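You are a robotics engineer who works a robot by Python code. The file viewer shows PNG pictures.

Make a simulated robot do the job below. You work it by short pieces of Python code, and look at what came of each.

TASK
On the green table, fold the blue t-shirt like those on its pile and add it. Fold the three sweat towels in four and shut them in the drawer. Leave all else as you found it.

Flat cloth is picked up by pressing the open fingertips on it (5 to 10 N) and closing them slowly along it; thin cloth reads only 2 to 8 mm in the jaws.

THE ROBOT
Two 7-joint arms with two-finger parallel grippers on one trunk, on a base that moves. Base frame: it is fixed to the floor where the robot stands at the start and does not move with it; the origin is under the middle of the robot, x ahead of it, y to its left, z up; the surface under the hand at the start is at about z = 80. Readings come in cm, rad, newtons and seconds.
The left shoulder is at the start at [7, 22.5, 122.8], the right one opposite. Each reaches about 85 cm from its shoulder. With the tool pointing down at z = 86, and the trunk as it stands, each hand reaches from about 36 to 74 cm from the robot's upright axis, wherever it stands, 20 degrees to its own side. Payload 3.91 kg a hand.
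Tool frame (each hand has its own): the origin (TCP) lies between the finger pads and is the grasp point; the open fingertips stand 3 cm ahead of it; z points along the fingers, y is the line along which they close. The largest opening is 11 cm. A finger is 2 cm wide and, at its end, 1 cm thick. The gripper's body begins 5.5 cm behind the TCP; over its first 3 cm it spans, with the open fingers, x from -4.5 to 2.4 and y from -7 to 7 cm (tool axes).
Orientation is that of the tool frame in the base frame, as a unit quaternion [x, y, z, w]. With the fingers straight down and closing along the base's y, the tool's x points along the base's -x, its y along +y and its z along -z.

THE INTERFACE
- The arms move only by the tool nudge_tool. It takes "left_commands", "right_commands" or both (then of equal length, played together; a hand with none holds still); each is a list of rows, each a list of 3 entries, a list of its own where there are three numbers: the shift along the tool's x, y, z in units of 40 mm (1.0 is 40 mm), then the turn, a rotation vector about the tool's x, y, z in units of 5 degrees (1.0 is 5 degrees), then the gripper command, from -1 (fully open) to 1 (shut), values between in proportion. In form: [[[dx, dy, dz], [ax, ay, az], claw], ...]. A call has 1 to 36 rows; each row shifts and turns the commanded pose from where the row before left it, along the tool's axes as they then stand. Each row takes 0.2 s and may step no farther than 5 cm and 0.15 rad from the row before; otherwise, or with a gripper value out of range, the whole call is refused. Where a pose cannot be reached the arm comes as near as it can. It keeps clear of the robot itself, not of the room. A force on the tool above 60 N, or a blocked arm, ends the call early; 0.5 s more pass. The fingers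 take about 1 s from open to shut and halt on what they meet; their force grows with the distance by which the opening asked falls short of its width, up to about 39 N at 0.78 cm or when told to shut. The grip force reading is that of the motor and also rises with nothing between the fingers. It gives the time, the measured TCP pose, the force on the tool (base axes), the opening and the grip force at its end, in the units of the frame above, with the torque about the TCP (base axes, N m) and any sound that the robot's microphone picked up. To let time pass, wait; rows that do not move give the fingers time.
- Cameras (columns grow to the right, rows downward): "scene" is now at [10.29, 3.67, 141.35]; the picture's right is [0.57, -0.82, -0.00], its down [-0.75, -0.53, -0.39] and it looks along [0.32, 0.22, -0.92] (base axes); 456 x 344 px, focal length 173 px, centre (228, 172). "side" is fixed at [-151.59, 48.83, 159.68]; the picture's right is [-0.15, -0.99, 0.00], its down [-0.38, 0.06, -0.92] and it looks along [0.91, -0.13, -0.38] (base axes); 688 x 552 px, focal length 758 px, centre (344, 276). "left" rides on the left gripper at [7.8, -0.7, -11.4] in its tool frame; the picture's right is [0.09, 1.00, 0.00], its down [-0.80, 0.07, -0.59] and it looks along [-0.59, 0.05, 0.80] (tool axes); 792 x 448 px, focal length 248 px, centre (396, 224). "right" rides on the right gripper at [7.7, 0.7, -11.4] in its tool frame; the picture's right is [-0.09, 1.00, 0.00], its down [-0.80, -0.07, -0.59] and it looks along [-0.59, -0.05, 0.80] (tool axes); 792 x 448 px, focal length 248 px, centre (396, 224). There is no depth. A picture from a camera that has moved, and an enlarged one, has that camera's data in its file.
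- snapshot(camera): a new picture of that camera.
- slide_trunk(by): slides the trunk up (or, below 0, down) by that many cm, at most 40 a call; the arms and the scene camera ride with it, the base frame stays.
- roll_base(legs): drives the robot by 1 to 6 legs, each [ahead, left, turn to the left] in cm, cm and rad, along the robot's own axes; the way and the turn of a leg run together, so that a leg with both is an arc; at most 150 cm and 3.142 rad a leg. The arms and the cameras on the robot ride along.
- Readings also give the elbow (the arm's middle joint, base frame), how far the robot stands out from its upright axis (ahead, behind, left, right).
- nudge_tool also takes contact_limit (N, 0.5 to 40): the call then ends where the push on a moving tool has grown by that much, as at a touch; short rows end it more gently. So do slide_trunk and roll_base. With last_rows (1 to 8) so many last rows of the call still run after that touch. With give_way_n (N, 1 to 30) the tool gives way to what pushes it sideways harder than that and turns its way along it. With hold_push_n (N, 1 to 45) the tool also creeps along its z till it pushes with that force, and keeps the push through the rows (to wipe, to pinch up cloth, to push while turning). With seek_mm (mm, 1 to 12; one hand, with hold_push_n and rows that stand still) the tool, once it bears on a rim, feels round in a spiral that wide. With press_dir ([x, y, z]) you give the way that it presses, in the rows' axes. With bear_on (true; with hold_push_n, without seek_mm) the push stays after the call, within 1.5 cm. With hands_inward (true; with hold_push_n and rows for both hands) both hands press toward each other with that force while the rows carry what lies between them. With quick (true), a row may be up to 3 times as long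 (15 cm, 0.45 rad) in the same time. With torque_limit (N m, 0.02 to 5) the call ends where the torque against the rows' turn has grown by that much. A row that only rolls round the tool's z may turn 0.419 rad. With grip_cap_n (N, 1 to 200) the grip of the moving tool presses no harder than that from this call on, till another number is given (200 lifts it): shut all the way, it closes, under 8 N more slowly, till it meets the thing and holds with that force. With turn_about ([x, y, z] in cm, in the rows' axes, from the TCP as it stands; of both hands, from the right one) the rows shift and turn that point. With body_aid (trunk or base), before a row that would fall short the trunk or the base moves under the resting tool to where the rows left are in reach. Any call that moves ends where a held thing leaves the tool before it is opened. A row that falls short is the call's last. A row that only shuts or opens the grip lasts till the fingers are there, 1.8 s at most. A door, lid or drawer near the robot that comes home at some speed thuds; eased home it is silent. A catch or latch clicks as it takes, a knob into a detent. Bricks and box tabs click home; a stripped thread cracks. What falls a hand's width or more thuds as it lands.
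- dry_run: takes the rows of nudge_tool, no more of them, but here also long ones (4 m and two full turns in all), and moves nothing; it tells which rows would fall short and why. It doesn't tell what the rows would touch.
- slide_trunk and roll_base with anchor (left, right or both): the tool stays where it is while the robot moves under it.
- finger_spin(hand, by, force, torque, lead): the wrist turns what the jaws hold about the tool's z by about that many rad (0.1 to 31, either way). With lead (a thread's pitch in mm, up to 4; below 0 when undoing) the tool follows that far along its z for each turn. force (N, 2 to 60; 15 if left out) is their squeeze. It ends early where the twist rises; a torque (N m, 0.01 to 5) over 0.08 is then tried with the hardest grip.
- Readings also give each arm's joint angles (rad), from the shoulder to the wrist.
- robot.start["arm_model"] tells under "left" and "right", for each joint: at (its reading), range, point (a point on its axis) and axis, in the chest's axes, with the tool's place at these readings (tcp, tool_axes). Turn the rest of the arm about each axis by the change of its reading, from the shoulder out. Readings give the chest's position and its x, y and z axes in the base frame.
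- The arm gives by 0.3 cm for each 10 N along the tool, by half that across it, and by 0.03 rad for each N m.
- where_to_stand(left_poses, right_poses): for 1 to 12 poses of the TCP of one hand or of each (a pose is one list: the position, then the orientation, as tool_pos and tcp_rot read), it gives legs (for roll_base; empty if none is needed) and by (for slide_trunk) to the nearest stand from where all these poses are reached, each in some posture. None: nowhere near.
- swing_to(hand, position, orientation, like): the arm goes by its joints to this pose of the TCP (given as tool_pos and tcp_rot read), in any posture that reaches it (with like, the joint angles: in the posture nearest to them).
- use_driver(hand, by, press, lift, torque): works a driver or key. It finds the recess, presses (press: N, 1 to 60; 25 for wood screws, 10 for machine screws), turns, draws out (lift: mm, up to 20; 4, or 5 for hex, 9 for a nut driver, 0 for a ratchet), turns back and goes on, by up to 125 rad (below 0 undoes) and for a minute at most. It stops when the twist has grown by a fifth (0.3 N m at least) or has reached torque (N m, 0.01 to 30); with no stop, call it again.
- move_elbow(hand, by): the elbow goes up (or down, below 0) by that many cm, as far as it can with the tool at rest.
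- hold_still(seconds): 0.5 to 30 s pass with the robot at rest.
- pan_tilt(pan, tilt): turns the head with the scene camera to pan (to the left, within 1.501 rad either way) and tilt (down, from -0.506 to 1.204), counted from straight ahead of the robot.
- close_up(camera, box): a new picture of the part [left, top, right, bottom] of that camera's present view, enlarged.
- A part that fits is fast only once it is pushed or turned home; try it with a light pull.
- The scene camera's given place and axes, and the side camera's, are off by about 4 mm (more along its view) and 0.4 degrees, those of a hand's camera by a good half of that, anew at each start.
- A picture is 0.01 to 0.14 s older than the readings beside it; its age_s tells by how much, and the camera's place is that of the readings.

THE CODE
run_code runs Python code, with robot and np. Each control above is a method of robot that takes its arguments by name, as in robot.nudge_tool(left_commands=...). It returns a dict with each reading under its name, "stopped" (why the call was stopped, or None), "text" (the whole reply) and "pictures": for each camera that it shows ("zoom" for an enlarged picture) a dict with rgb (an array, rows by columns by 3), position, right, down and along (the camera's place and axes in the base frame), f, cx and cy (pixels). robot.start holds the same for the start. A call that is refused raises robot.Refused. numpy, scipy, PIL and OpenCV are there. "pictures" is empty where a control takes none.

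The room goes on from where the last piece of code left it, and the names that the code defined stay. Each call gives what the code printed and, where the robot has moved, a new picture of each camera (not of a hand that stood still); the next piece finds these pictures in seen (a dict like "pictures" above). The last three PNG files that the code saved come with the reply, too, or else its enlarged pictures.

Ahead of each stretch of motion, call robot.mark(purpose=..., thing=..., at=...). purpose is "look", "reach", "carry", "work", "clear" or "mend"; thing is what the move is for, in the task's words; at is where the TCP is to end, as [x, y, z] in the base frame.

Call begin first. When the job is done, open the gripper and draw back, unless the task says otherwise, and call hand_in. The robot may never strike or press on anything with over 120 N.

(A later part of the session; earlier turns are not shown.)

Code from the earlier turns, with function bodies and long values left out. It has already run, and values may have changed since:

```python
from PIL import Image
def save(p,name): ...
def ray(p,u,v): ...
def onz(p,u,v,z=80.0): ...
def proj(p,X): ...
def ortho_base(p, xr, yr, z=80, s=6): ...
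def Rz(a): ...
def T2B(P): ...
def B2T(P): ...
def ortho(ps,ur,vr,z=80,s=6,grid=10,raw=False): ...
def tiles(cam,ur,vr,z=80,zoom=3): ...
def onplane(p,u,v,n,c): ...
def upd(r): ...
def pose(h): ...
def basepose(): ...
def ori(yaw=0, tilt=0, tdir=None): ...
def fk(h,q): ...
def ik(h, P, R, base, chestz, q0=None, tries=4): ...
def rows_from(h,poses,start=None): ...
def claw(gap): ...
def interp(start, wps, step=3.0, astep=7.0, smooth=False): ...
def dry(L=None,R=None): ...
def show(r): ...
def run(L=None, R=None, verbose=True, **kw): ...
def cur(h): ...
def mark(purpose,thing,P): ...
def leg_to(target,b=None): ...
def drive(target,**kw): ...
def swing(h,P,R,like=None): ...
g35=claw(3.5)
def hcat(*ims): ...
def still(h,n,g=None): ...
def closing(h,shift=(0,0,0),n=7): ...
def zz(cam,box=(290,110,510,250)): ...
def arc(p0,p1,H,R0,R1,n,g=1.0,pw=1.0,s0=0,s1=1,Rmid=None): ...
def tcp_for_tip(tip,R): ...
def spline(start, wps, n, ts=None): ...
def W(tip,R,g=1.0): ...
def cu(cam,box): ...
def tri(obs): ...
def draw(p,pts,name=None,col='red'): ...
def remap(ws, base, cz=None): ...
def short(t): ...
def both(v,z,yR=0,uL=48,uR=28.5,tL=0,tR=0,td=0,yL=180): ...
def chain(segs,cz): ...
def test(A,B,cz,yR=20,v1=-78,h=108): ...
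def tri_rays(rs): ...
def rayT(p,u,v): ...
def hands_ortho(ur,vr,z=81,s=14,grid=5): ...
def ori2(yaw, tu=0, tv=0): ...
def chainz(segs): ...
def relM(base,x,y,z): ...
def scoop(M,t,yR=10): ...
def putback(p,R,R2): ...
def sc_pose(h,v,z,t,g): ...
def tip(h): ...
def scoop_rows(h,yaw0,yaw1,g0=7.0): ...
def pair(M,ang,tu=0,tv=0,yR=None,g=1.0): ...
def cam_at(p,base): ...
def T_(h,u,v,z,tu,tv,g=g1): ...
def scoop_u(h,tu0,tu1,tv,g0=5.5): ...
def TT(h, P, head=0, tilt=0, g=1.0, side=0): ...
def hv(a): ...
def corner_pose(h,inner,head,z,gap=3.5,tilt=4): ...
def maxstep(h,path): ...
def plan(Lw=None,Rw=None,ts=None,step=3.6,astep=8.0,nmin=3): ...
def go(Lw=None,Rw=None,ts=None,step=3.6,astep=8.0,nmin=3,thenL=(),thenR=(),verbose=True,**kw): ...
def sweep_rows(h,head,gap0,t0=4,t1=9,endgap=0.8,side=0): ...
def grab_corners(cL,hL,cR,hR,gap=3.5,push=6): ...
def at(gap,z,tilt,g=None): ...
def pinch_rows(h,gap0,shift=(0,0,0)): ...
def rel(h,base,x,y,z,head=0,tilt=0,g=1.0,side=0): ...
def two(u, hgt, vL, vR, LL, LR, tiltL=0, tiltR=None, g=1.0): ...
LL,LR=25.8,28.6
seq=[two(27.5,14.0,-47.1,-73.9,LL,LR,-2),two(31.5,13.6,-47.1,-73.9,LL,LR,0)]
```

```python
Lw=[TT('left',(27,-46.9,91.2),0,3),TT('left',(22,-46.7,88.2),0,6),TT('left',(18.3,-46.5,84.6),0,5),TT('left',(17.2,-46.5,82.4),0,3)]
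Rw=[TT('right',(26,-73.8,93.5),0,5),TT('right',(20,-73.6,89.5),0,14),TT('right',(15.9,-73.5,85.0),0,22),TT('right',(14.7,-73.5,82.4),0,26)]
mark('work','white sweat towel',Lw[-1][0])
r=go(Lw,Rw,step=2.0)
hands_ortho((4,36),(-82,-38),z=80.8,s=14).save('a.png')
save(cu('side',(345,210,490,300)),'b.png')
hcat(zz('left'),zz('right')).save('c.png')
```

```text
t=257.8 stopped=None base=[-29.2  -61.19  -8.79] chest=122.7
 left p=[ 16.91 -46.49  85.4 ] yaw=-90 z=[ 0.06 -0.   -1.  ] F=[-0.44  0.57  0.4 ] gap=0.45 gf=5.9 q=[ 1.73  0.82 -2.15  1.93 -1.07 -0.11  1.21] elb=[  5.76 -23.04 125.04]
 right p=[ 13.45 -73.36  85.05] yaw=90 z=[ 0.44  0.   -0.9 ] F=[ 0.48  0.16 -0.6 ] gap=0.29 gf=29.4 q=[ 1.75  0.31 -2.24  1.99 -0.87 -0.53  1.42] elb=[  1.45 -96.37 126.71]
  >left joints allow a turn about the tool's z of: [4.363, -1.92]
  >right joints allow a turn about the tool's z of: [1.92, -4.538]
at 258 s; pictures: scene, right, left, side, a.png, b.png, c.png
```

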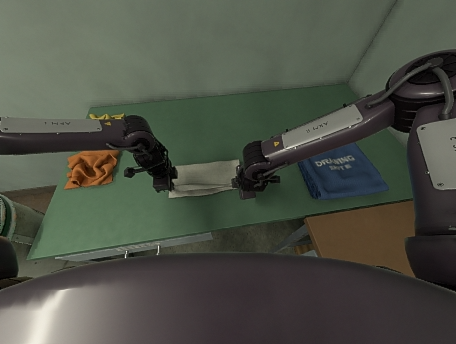

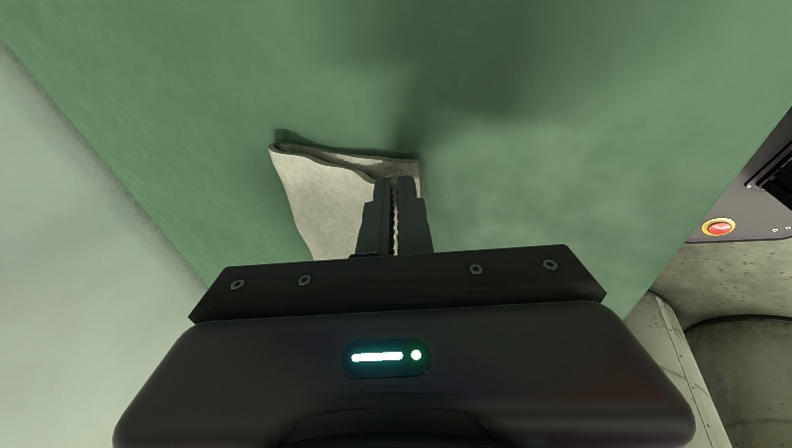

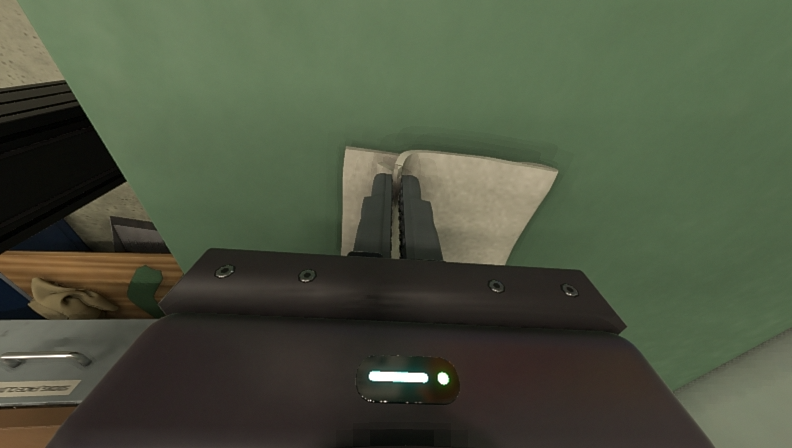

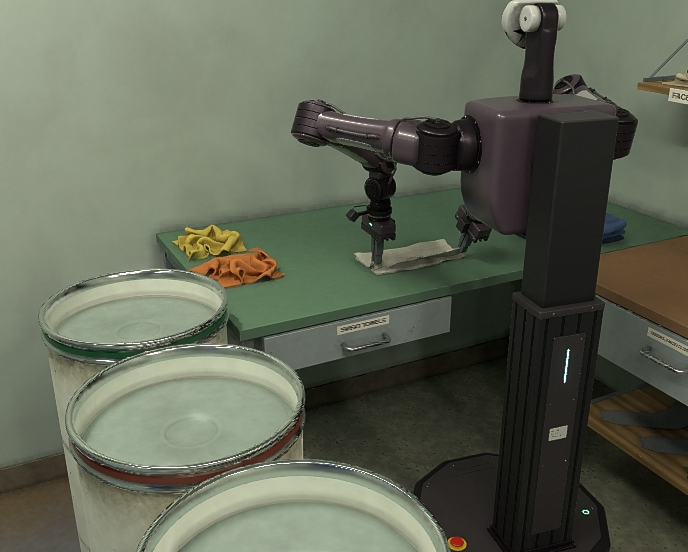

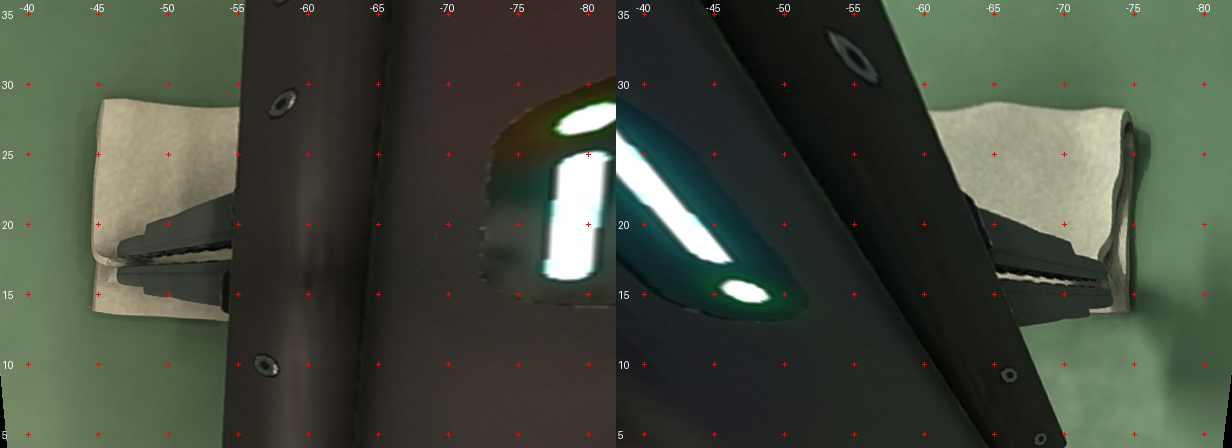

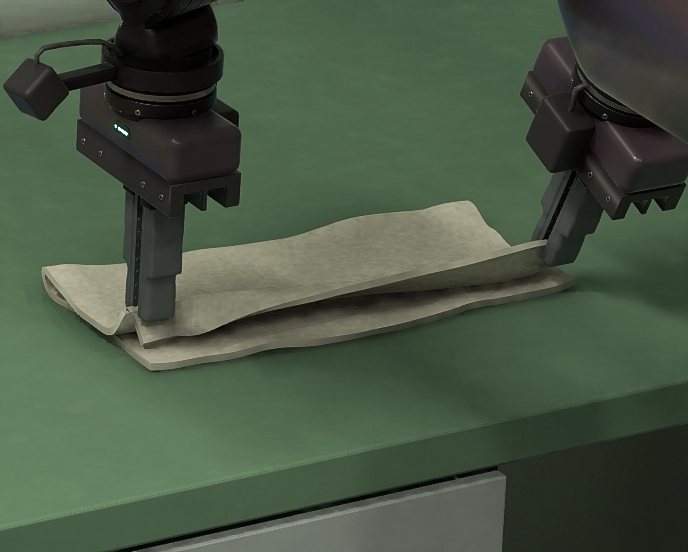

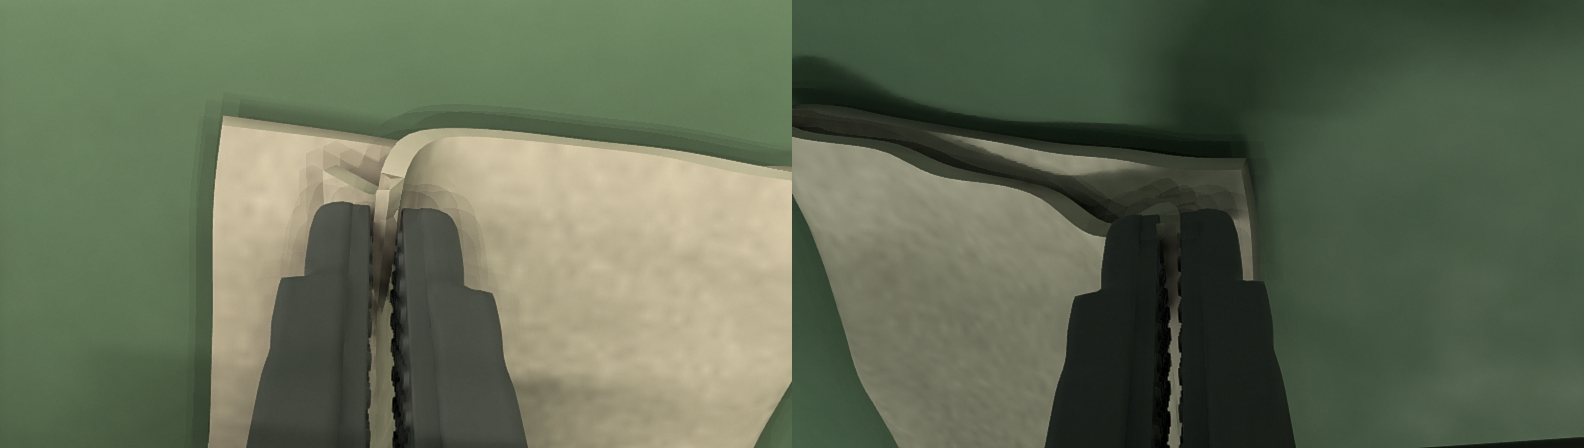

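```python
mark('work','white sweat towel',(16.6,-46.5,84.1))
Lp=interp(cur('left'),[TT('left',(16.7,-46.5,81.15),0,2)+(2,)])
Rp=interp(cur('right'),[TT('right',(14.5,-73.5,81.3),0,26)+(2,)])
Lp+=[TT('left',(16.7,-46.5,81.1),0,2,claw(1.2)),TT('left',(16.5,-46.5,81.1),0,3,claw(2.2)),TT('left',(16.1,-46.5,81.1),0,4,claw(3.2)),TT('left',(15.7,-46.5,81.15),0,4,claw(3.5)),TT('left',(15.4,-46.5,81.3),0,4,claw(3.5))]
Rp+=[TT('right',(14.5,-73.5,81.35),0,26,claw(1.2)),TT('right',(14.3,-73.5,81.6),0,25,claw(2.2)),TT('right',(14.0,-73.5,81.9),0,24,claw(3.2)),TT('right',(13.7,-73.5,82.2),0,23,claw(3.5)),TT('right',(13.4,-73.5,82.6),0,22,claw(3.5))]
print(dry(L=Lp,R=Rp)['text'])
r=run(L=Lp,R=Rp)
save(cu('side',(345,210,490,300)),'b.png')
hcat(zz('left'),zz('right')).save('c.png')
```

```text
every row is in reach
t=264.5 stopped=None base=[-29.2  -61.19  -8.79] chest=122.7
 left p=[ 15.35 -46.51  84.23] yaw=-90 z=[ 0.06  0.   -1.  ] F=[0.22 0.66 0.3 ] gap=3.45 gf=0.1 q=[ 1.71  0.83 -2.16  1.97 -1.06 -0.16  1.24] elb=[  5.58 -22.61 124.75]
 right p=[ 12.16 -73.56  85.47] yaw=90 z=[ 0.38  0.   -0.93] F=[-0.47  0.48 -0.5 ] gap=3.45 gf=0.0 q=[ 1.72  0.36 -2.17  2.01 -0.95 -0.48  1.4 ] elb=[  1.03 -97.83 125.37]
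  >left joints allow a turn about the tool's z of: [4.363, -1.745]
  >right joints allow a turn about the tool's z of: [1.745, -4.538]
at 265 s; pictures: scene, right, left, side, b.png, c.png
```

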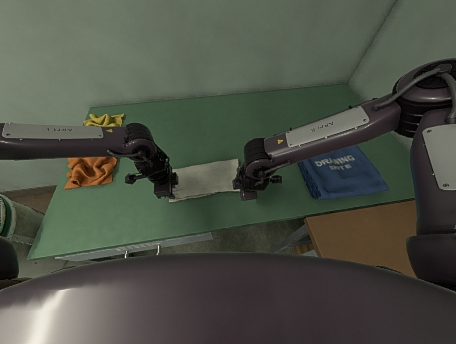

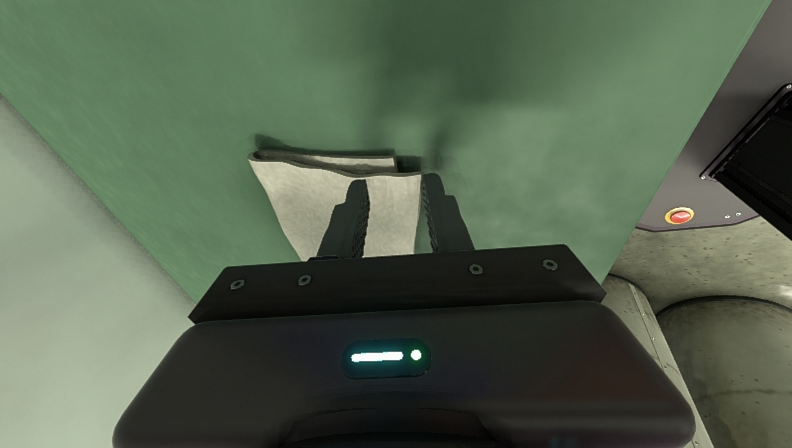

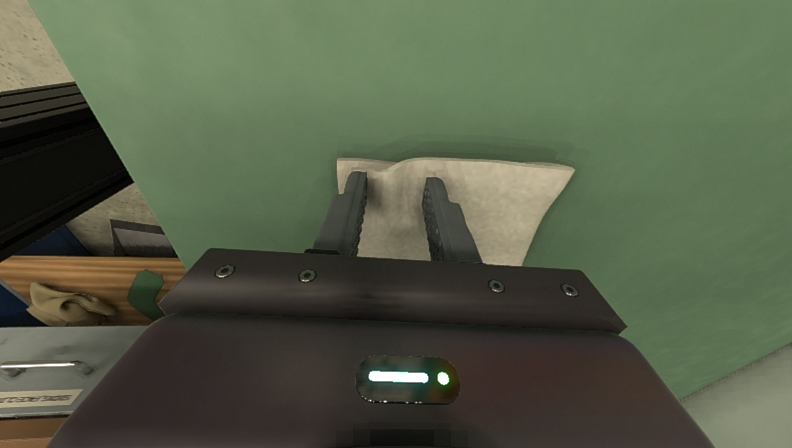

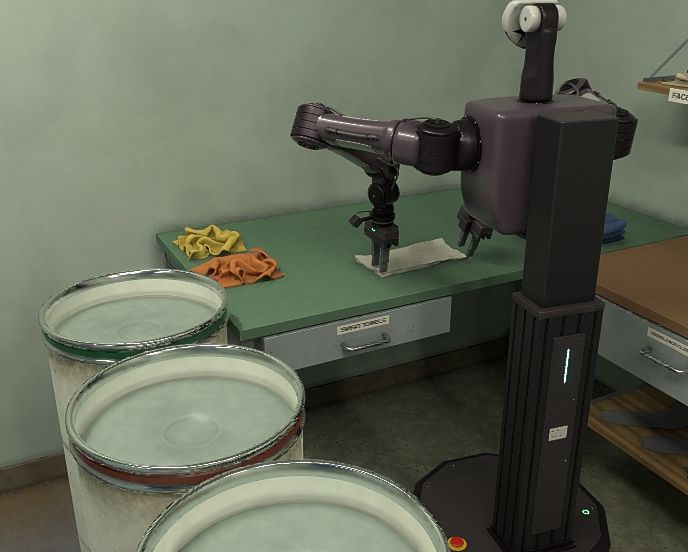

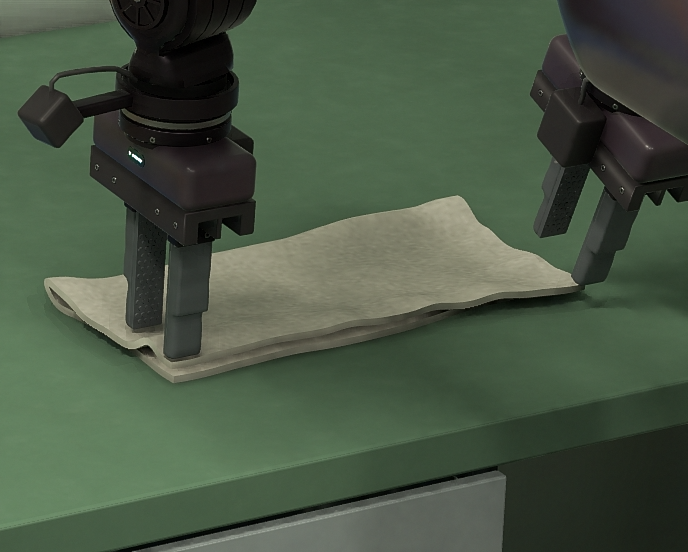

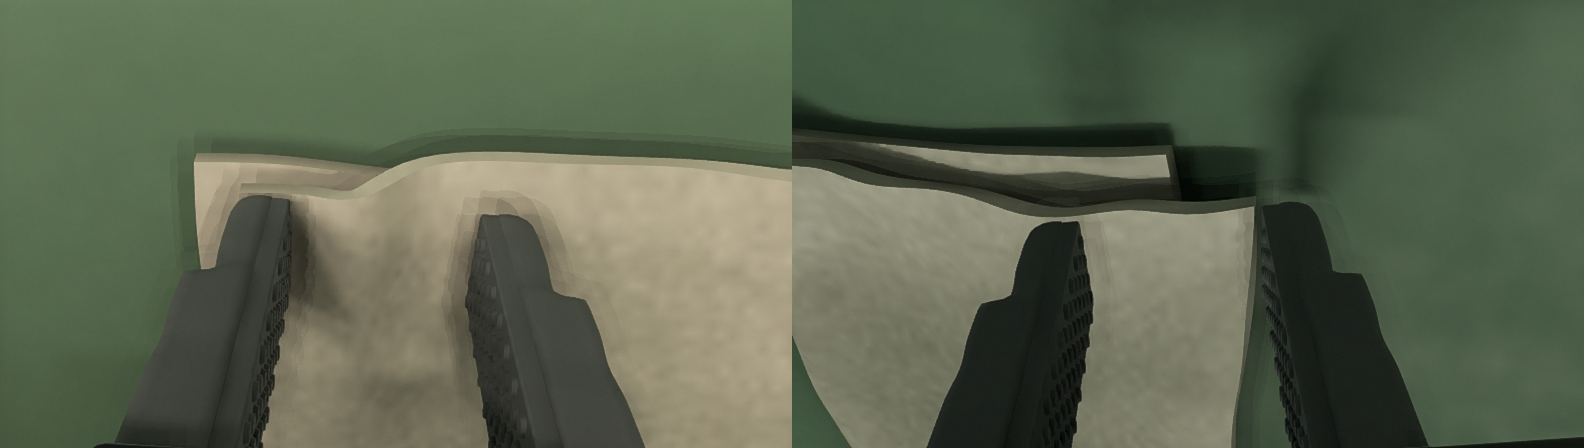

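```python
mark('reach','white sweat towel',(20.5,-45.7,88))
Lw=[TT('left',(15.6,-46.4,84),-4,3,g35),TT('left',(18.5,-45.8,87),-48,3,g35),TT('left',(20.3,-45.6,85.5),-90,6,g35)]
Rw=[TT('right',(12.3,-73.9,85.5),0,20,g35),TT('right',(9,-83,93),0,10,g35),TT('right',(7,-91,97),0,0,g35)]
r=go(Lw,Rw,step=3.0)
ps=tiles('scene',(8,32),(-80,-40),zoom=3)
pl=robot.snapshot(camera='left')['pictures']['left']; pr=robot.snapshot(camera='right')['pictures']['right']
hcat(ortho(pl,(5,35),(-80,-38),s=14,grid=5,z=80.7),ortho(ps,(5,35),(-80,-38),s=14,grid=5,z=80.7)).save('a.png')
save(cu('side',(345,210,490,300)),'b.png')
```

```text
t=268.0 stopped=None base=[-29.2  -61.19  -8.79] chest=122.8
 left p=[ 20.2  -45.35  88.51] yaw=180 z=[ 0.   -0.1  -0.99] F=[-0.44  0.89  0.7 ] gap=3.45 gf=0.1 q=[ 1.82  0.89 -2.16  1.83 -1.05  0.1  -0.5 ] elb=[  4.11 -21.13 126.57]
 right p=[  6.93 -90.85 100.01] yaw=90 z=[-0. -0. -1.] F=[ 0.34 -1.17 -0.8 ] gap=3.45 gf=0.1 q=[ 2.16  0.96 -2.13  2.14 -1.35  0.24  0.96] elb=[ -13.64 -110.24  132.1 ]
  >left joints allow a turn about the tool's z of: [2.618, -3.665]
  >right joints allow a turn about the tool's z of: [1.92, -4.014]
at 268 s; pictures: scene, right, left, side, a.png, b.png
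```

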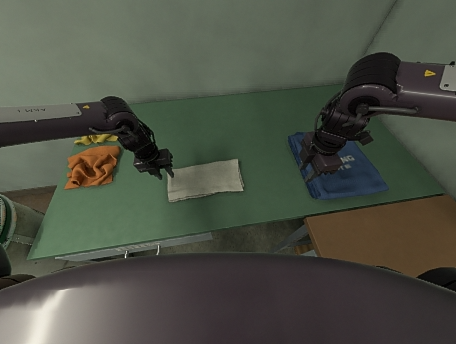

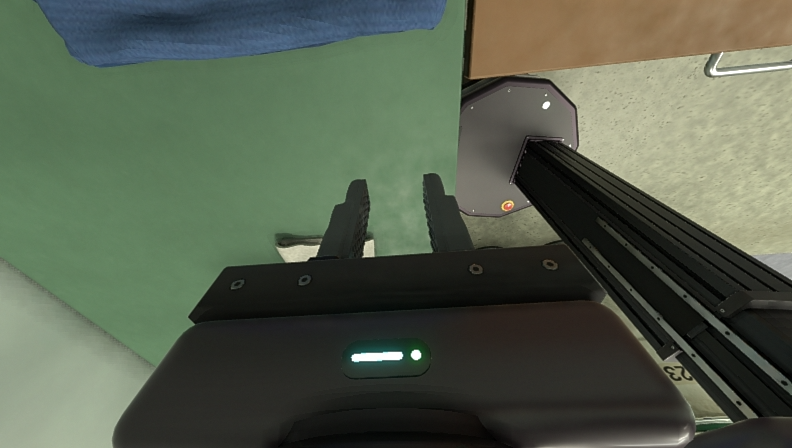

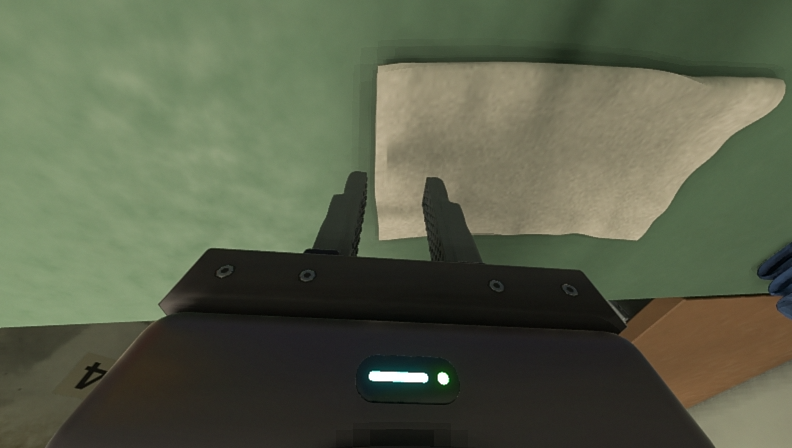

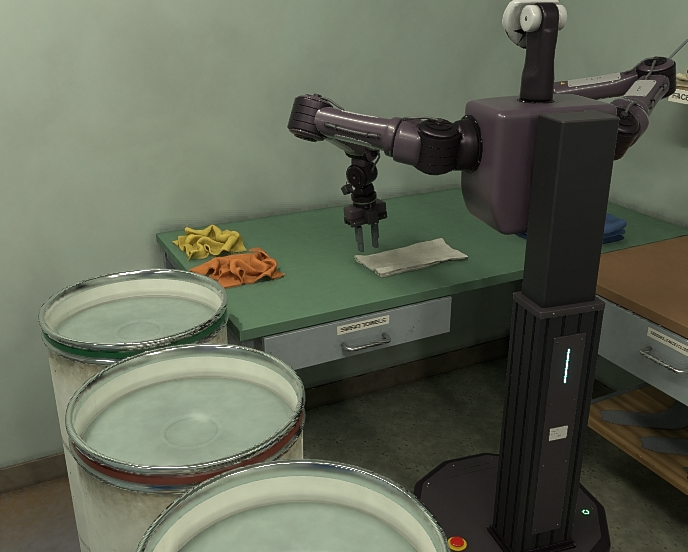

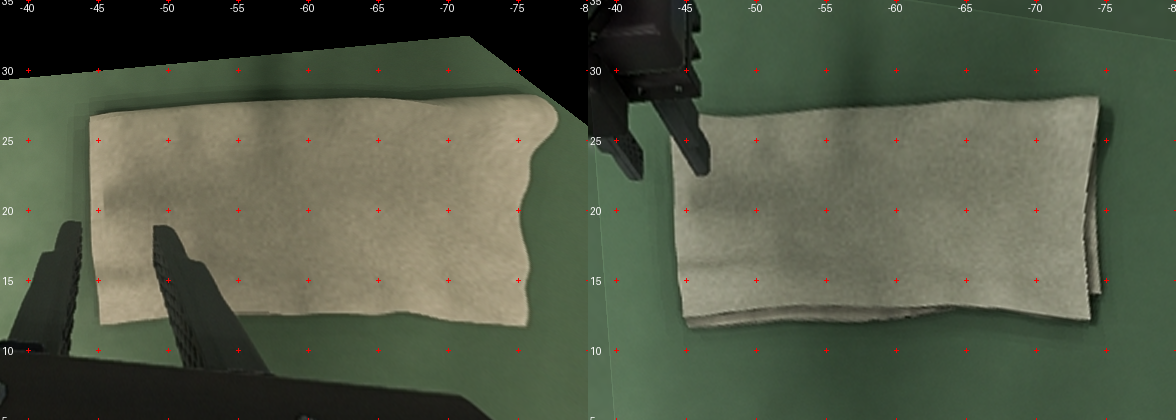

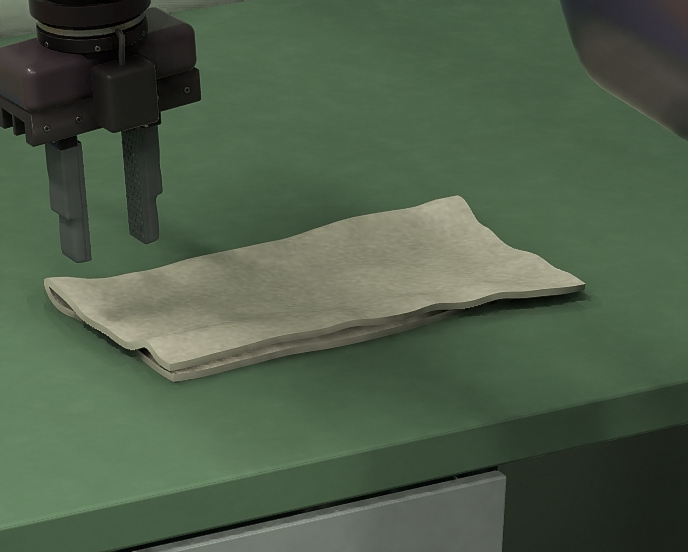

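```python
save(cu('side',(345,243,395,283)),'b.png')
save(cu('left',(330,50,480,250)),'a.png')
```

```text
at 268 s; pictures: b.png, a.png
```

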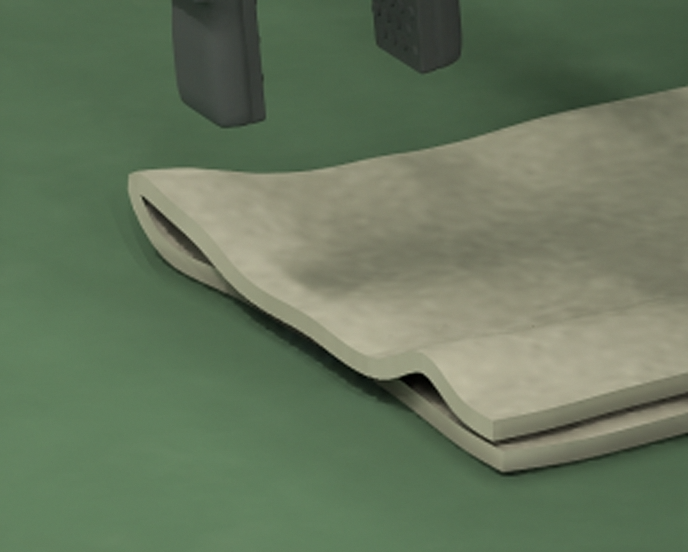

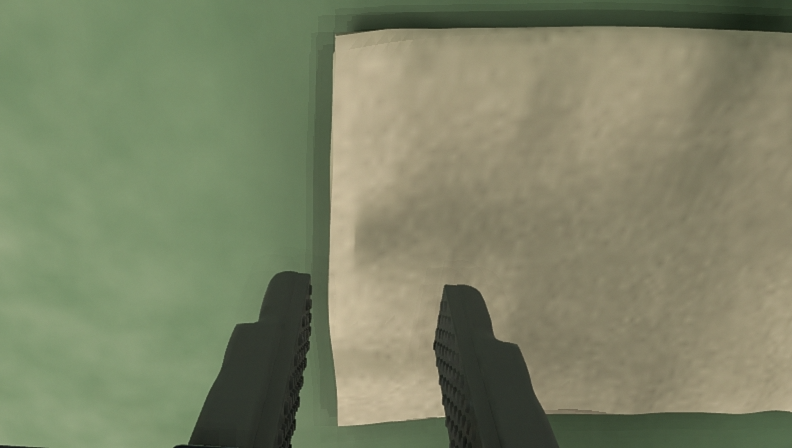

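```python
mark('reach','white sweat towel',(19.6,-45.9,83.4))
gap=4.2
Lp=interp(cur('left'),[TT('left',(19.6,-44.1-gap/2,81.0),-90,7,claw(gap))+(4,)])
run(L=Lp,verbose=False)
r=run(L=still('left',4),hold_push_n=6)
print(tip('left'))
hcat(zz('left'),Image.fromarray(cu('side',(345,243,395,283))['rgb'])).save('a.png')
```

```text
t=270.7 stopped=None base=[-29.2  -61.19  -8.79] chest=122.8
 left p=[ 19.67 -45.89  83.37] yaw=180 z=[ 0.   -0.12 -0.99] F=[0.06 0.19 3.5 ] gap=4.17 gf=0.0 q=[ 1.69  0.85 -2.18  1.77 -0.94  0.03 -0.53] elb=[  5.09 -22.1  124.34]
 right p=[  6.9  -90.83 100.06] yaw=90 z=[-0. -0. -1.] F=[ 0.51  0.25 -0.7 ] gap=3.45 gf=0.2 q=[ 2.16  0.96 -2.13  2.14 -1.35  0.24  0.96] elb=[ -13.43 -110.53  132.27]
  >left joints allow a turn about the tool's z of: [2.618, -3.665]
[ 19.68 -46.26  80.39]
at 271 s; pictures: scene, left, side, a.png
```

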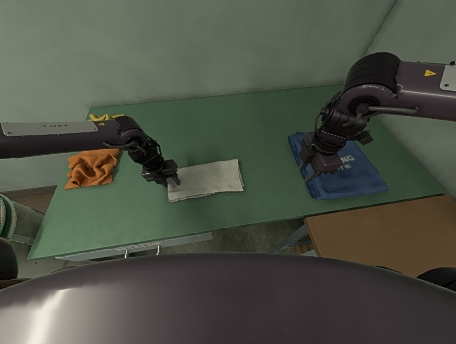

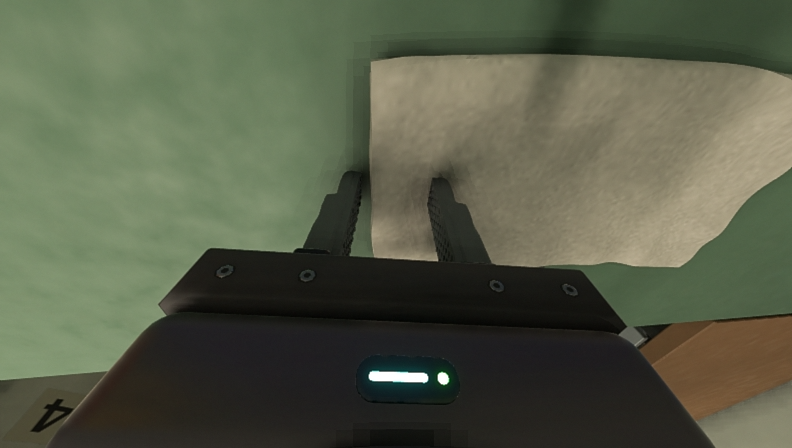

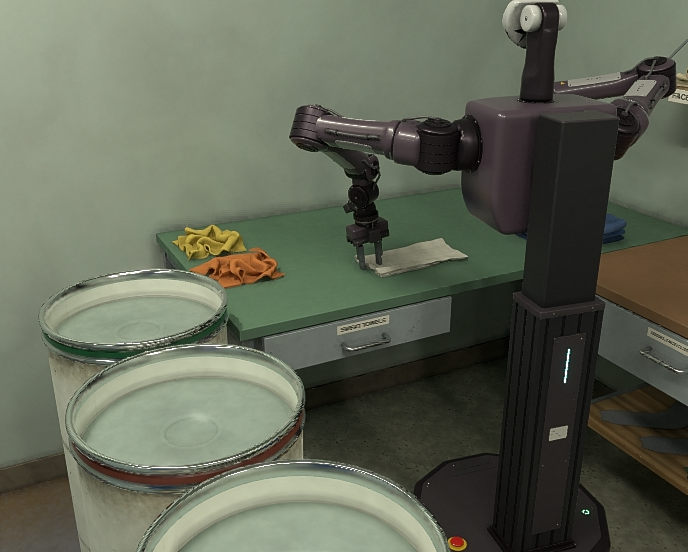

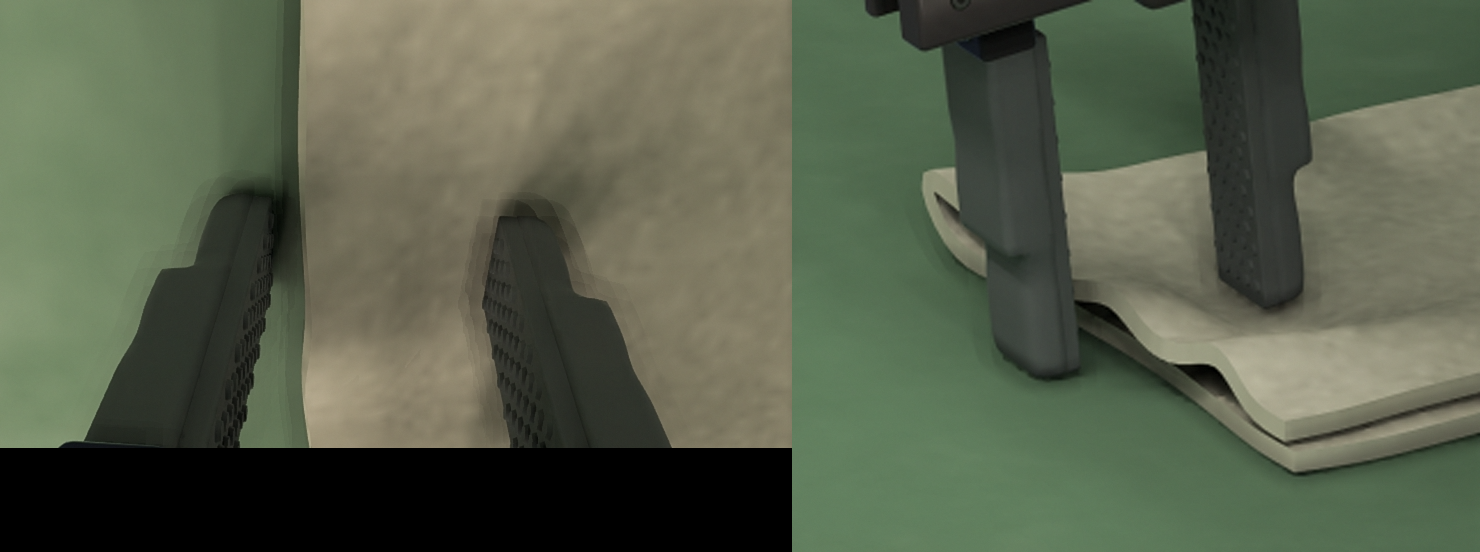

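```python
r=run(L=sweep_rows('left',-90,4.2,7,17,1.0),hold_push_n=6)
print(tip('left'))
hcat(zz('left'),Image.fromarray(cu('side',(345,238,405,283))['rgb'])).save('a.png')
```

```text
t=273.0 stopped=None base=[-29.2  -61.19  -8.79] chest=122.7
 left p=[ 19.66 -46.78  83.39] yaw=-180 z=[-0.   -0.3  -0.95] F=[-0.53  1.55  6.9 ] gap=0.82 gf=35.2 q=[ 1.65  0.95 -2.15  1.77 -0.81  0.12 -0.61] elb=[  3.52 -19.98 123.07]
 right p=[  6.87 -90.83 100.1 ] yaw=90 z=[-0. -0. -1.] F=[-0.16 -0.16 -0.4 ] gap=3.45 gf=0.1 q=[ 2.16  0.96 -2.13  2.14 -1.35  0.24  0.96] elb=[ -13.67 -110.54  132.24]
  >left joints allow a turn about the tool's z of: [2.443, -3.84]
[ 19.65 -47.68  80.53]
at 273 s; pictures: scene, left, side, a.png
```

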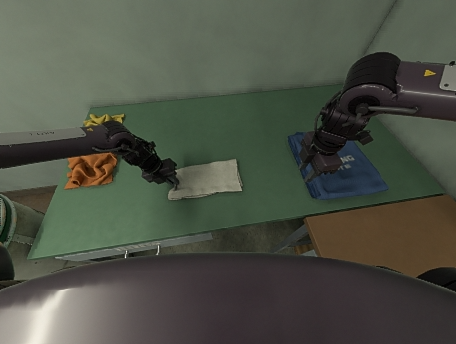

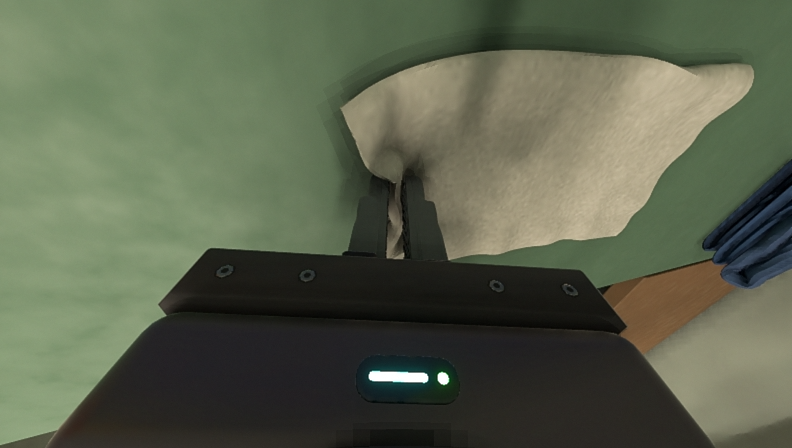

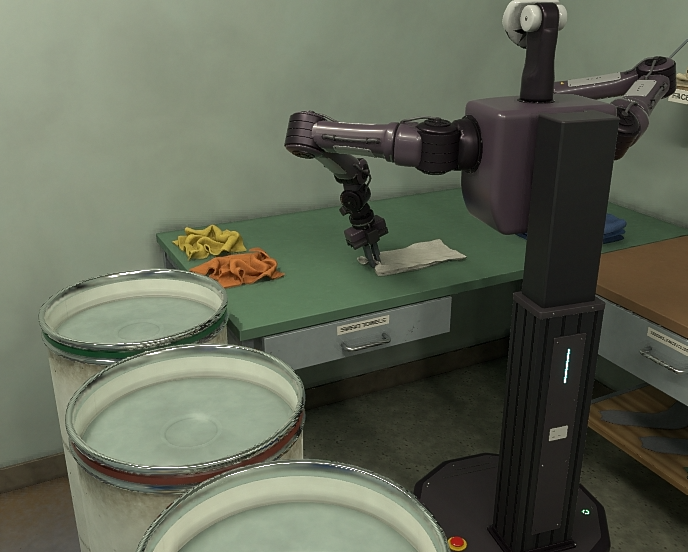

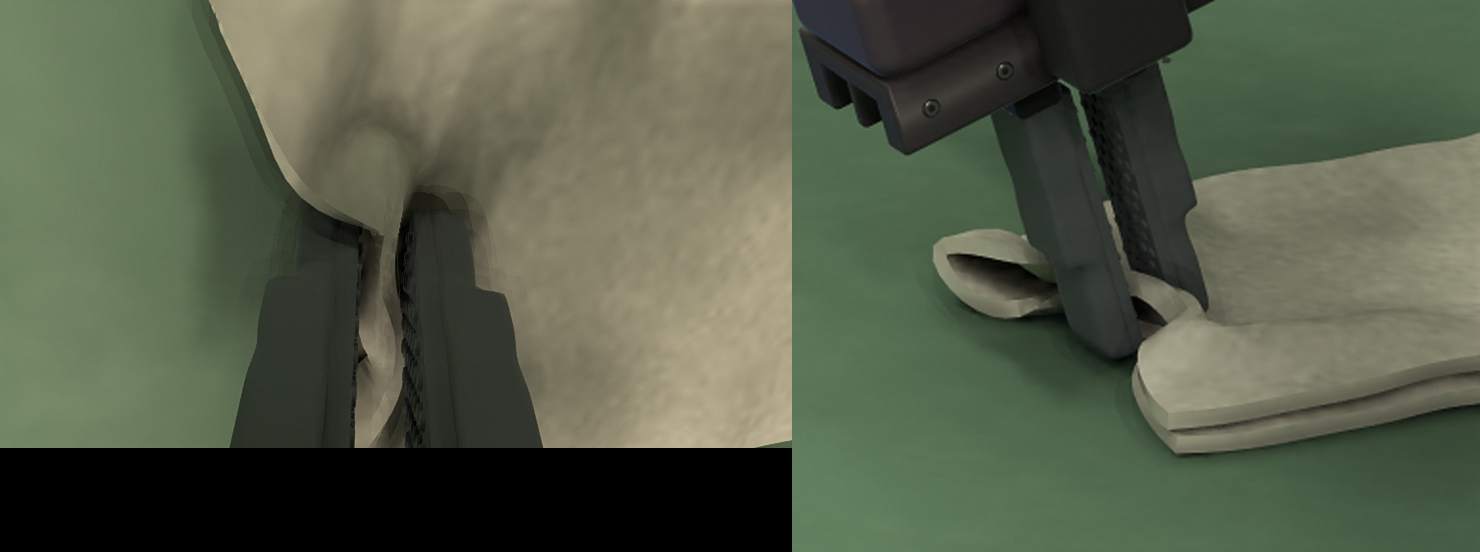

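```python
mark('work','white sweat towel',(20.5,-71.4,84.5))
Lw=[TT('left',(19.7,-48.6,84.5),-90,16),TT('left',(19.9,-52.5,89.3),-90,10),TT('left',(20.1,-58.5,91.6),-90,0),TT('left',(20.3,-63,90.8),-90,-8)]
rest=[TT('left',(20.4,-68,87.5),-90,-18),TT('left',(20.5,-72,82.5),-90,-25)]
r=go(Lw,None,step=2.2,thenL=interp(Lw[-1],rest))
hcat(zz('left',(200,40,620,280)),Image.fromarray(cu('side',(365,195,485,290))['rgb'])).save('a.png')
save(cu('scene',(160,135,270,215)),'b.png')
```

```text
Traceback (most recent call last):
  File "code102", line 4, in <module>
    r=go(Lw,None,step=2.2,thenL=interp(Lw[-1],rest))
  File "code78", line 20, in go
    if 'every row' not in t: raise RuntimeError(t)
                             ^^^^^^^^^^^^^^^^^^^^^
RuntimeError: left hand would fall short: row 15, 16 (row 15: joint 5 at its end (1 is at the shoulder); short by 2.2 cm and 0.035 rad; no clear posture reaches the last pose from here; it does with the base 0.0 cm ahead and -10.0 to the left; it does with the tool turned by [0.07, -0.227, -0.105] rad about the base axes; with body_aid the robot looks for a place from which the rows are in reach)
at 273 s; pictures: scene, side
```

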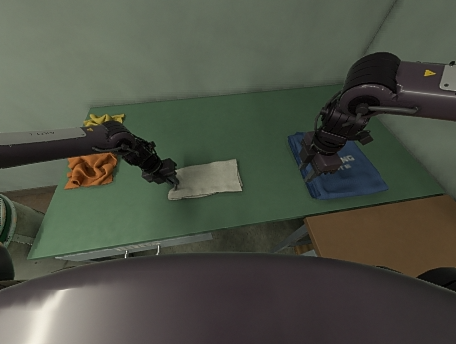

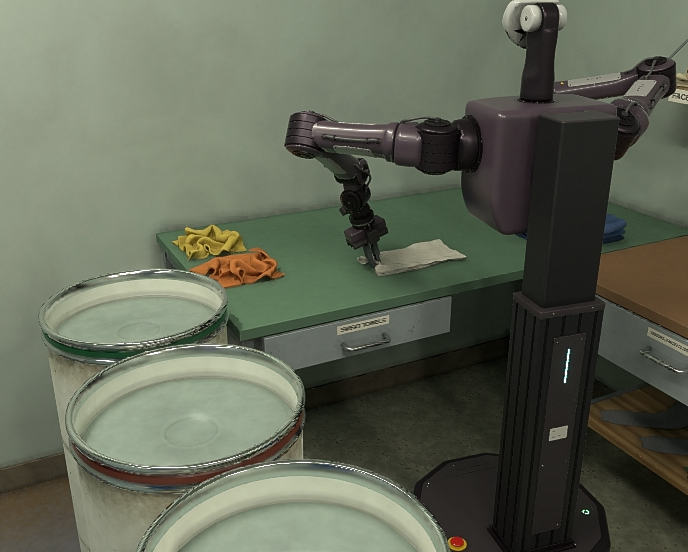

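```python
for tilt,side,v in [(-20,0,-72),(-15,0,-72),(-10,0,-73),(-20,8,-73),(-25,12,-73),(-15,8,-74),(-10,0,-75),(-20,-8,-73)]:
    w=Lw[:3]+[TT('left',(20.3,-63,90.8),-90,tilt/3,side=side/3),TT('left',(20.4,-68,87.5),-90,tilt*.7,side=side*.7),TT('left',(20.5,v,82.0),-90,tilt,side=side)]
    Lp,_=plan(w,None,step=2.2)
    print(tilt,side,v,len(Lp),short(dry(L=Lp)['text'])[:150])
```

```text
-20 0 -72 15 left hand would fall short: row 14, 15 (row 14: the arm would meet the robot's body; short by 0.9 cm and 0.017 rad; no clear posture reaches the last 
-15 0 -72 15 every row is in reach
-10 0 -73 15 every row is in reach
-20 8 -73 16 left hand would fall short: row 15, 16 (row 15: the arm would meet the robot's body; short by 0.7 cm and 0.017 rad; no clear posture reaches the last 
-25 12 -73 16 left hand would fall short: row 15, 16 (row 15: the arm would meet the robot's body; short by 2.1 cm and 0.035 rad; no clear posture reaches the last 
-15 8 -74 16 every row is in reach
-10 0 -75 16 left hand would fall short: row 16 (row 16: the arm would meet the robot's body; short by 0.6 cm and 0.0 rad; the last pose is in reach with the trunk
-20 -8 -73 16 left hand would fall short: row 14, 15, 16 (row 14: the arm would meet the robot's body; short by 0.6 cm and 0.0 rad; no clear posture reaches the las
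at 273 s; pictures: scene, side
```

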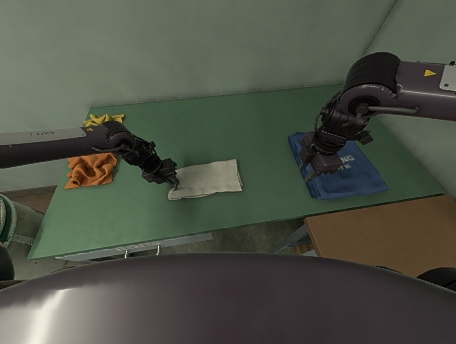

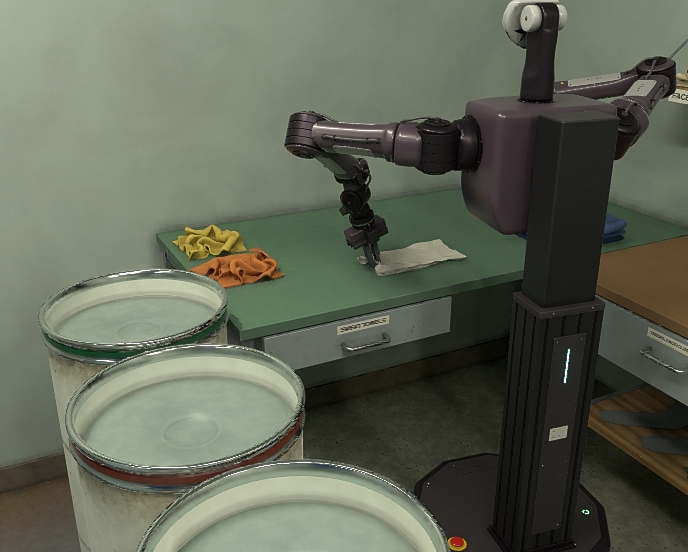

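```python
Lw=[TT('left',(19.7,-48.6,84.5),-90,15),TT('left',(19.9,-52.5,89.3),-90,7),TT('left',(20.1,-58.5,91.8),-90,-4),TT('left',(20.3,-62,91.4),-90,-10)]
r=go(Lw,None,step=2.2)
hcat(zz('left',(200,40,620,280)),Image.fromarray(cu('side',(365,195,485,290))['rgb'])).save('a.png')
save(cu('scene',(160,135,270,215)),'b.png')
```

```text
t=275.3 stopped=None base=[-29.2  -61.19  -8.79] chest=122.7
 left p=[ 20.35 -62.48  94.31] yaw=-180 z=[ 0.    0.18 -0.98] F=[-0.54  0.29  0.5 ] gap=0.68 gf=27.8 q=[ 1.91  0.13 -2.12  1.51 -1.27  0.35 -0.1 ] elb=[  9.39 -42.49 131.63]
 right p=[  6.89 -90.83 100.11] yaw=90 z=[-0. -0. -1.] F=[ 0.04  1.04 -0.2 ] gap=3.45 gf=0.0 q=[ 2.16  0.96 -2.13  2.15 -1.35  0.24  0.96] elb=[ -13.67 -110.54  132.24]
  >left joints allow a turn about the tool's z of: [3.142, -3.142]
at 276 s; pictures: scene, left, side, a.png, b.png
```

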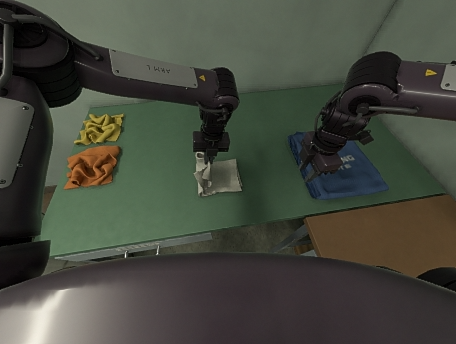

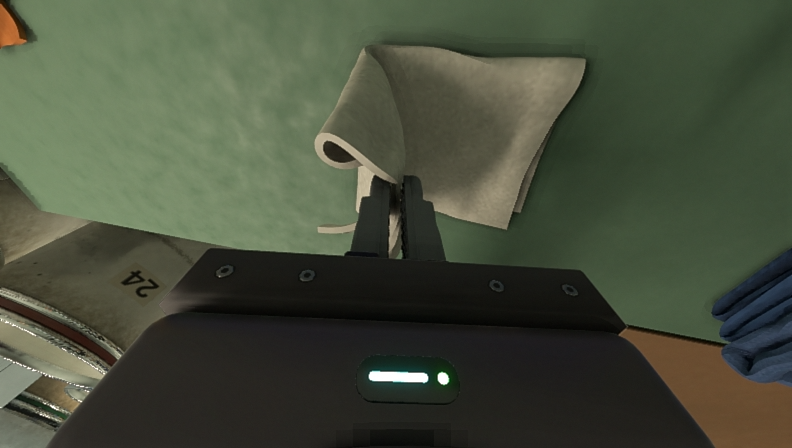

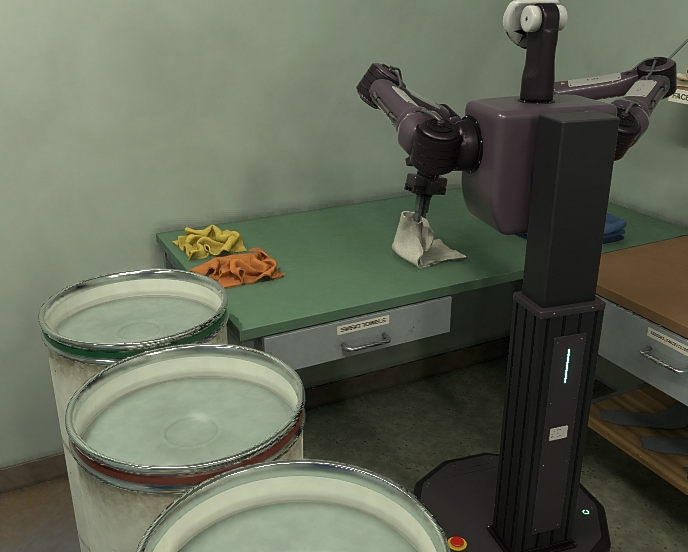

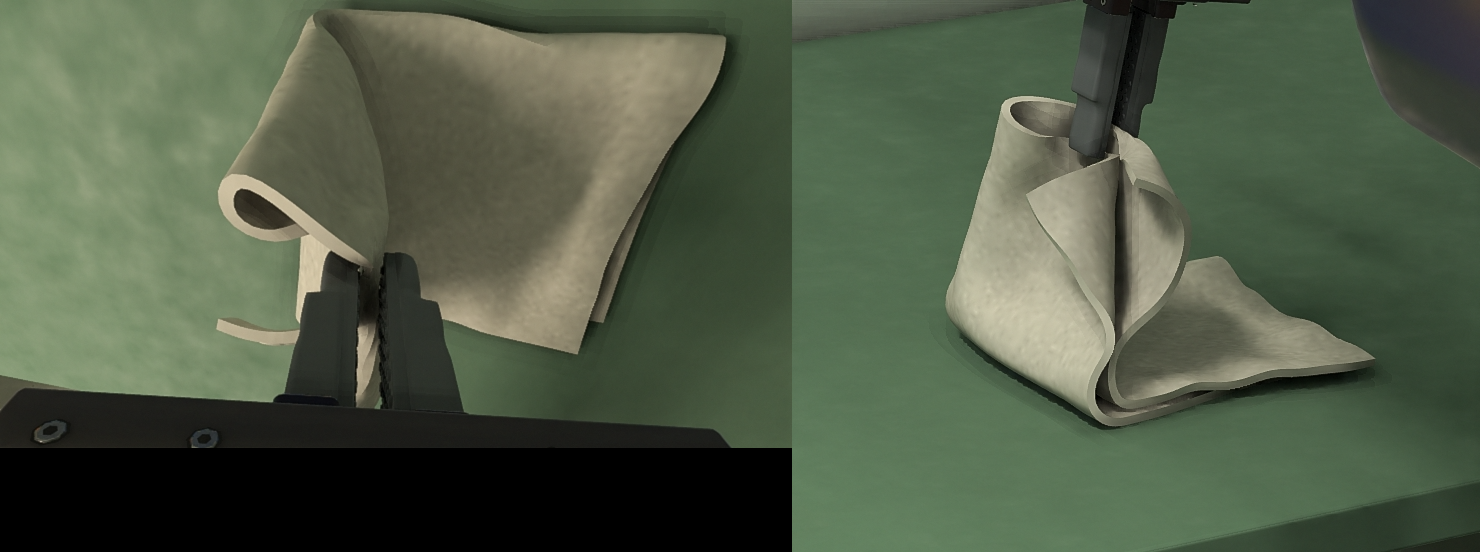

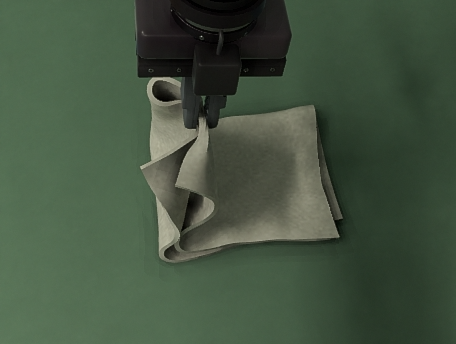

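```python
b=basepose()
def land(tilt,v=-72.5,side=0): return [TT('left',(20.4,-65.5,89.8),-90,-10+(tilt+10)*.45,side=side*.4),TT('left',(20.5,-69.5,86.2),-90,-10+(tilt+10)*.85,side=side*.8),TT('left',(20.5,v,82.2),-90,tilt,side=side)]
for hd in (-18,-24,-30):
  for tilt in (-35,-45):
    base=(b[0],b[1],hd)
    seq=[cur('left')]+land(tilt)
    w=remap(seq,base)
    print(hd,tilt,short(dry(L=w)['text'])[:160])
```

```text
-18 -35 left hand would fall short: row 3, 4 (row 3: the arm would meet the robot's body; short by 0.4 cm and 0.017 rad; the last pose is in reach with the trunk moved 
-18 -45 left hand would fall short: row 3, 4 (row 3: joint 2, 3, 5 at its end; short by 2.7 cm and 0.105 rad; no clear posture reaches the last pose from here; it does 
-24 -35 left hand would fall short: row 4 (row 4: joint 3, 5 at its end; short by 2.3 cm and 0.035 rad; the last pose is in reach with the trunk moved by 10.0 cm)
-24 -45 left hand would fall short: row 3, 4 (row 3: joint 3, 5 at its end; short by 1.4 cm and 0.07 rad; no clear posture reaches the last pose from here; it does with
-30 -35 every row is in reach
-30 -45 left hand would fall short: row 3, 4 (row 3: joint 3, 5 at its end; short by 0.6 cm and 0.035 rad; the last pose is in reach with the trunk moved by 5.0 cm)
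at 277 s; pictures: scene, side
```

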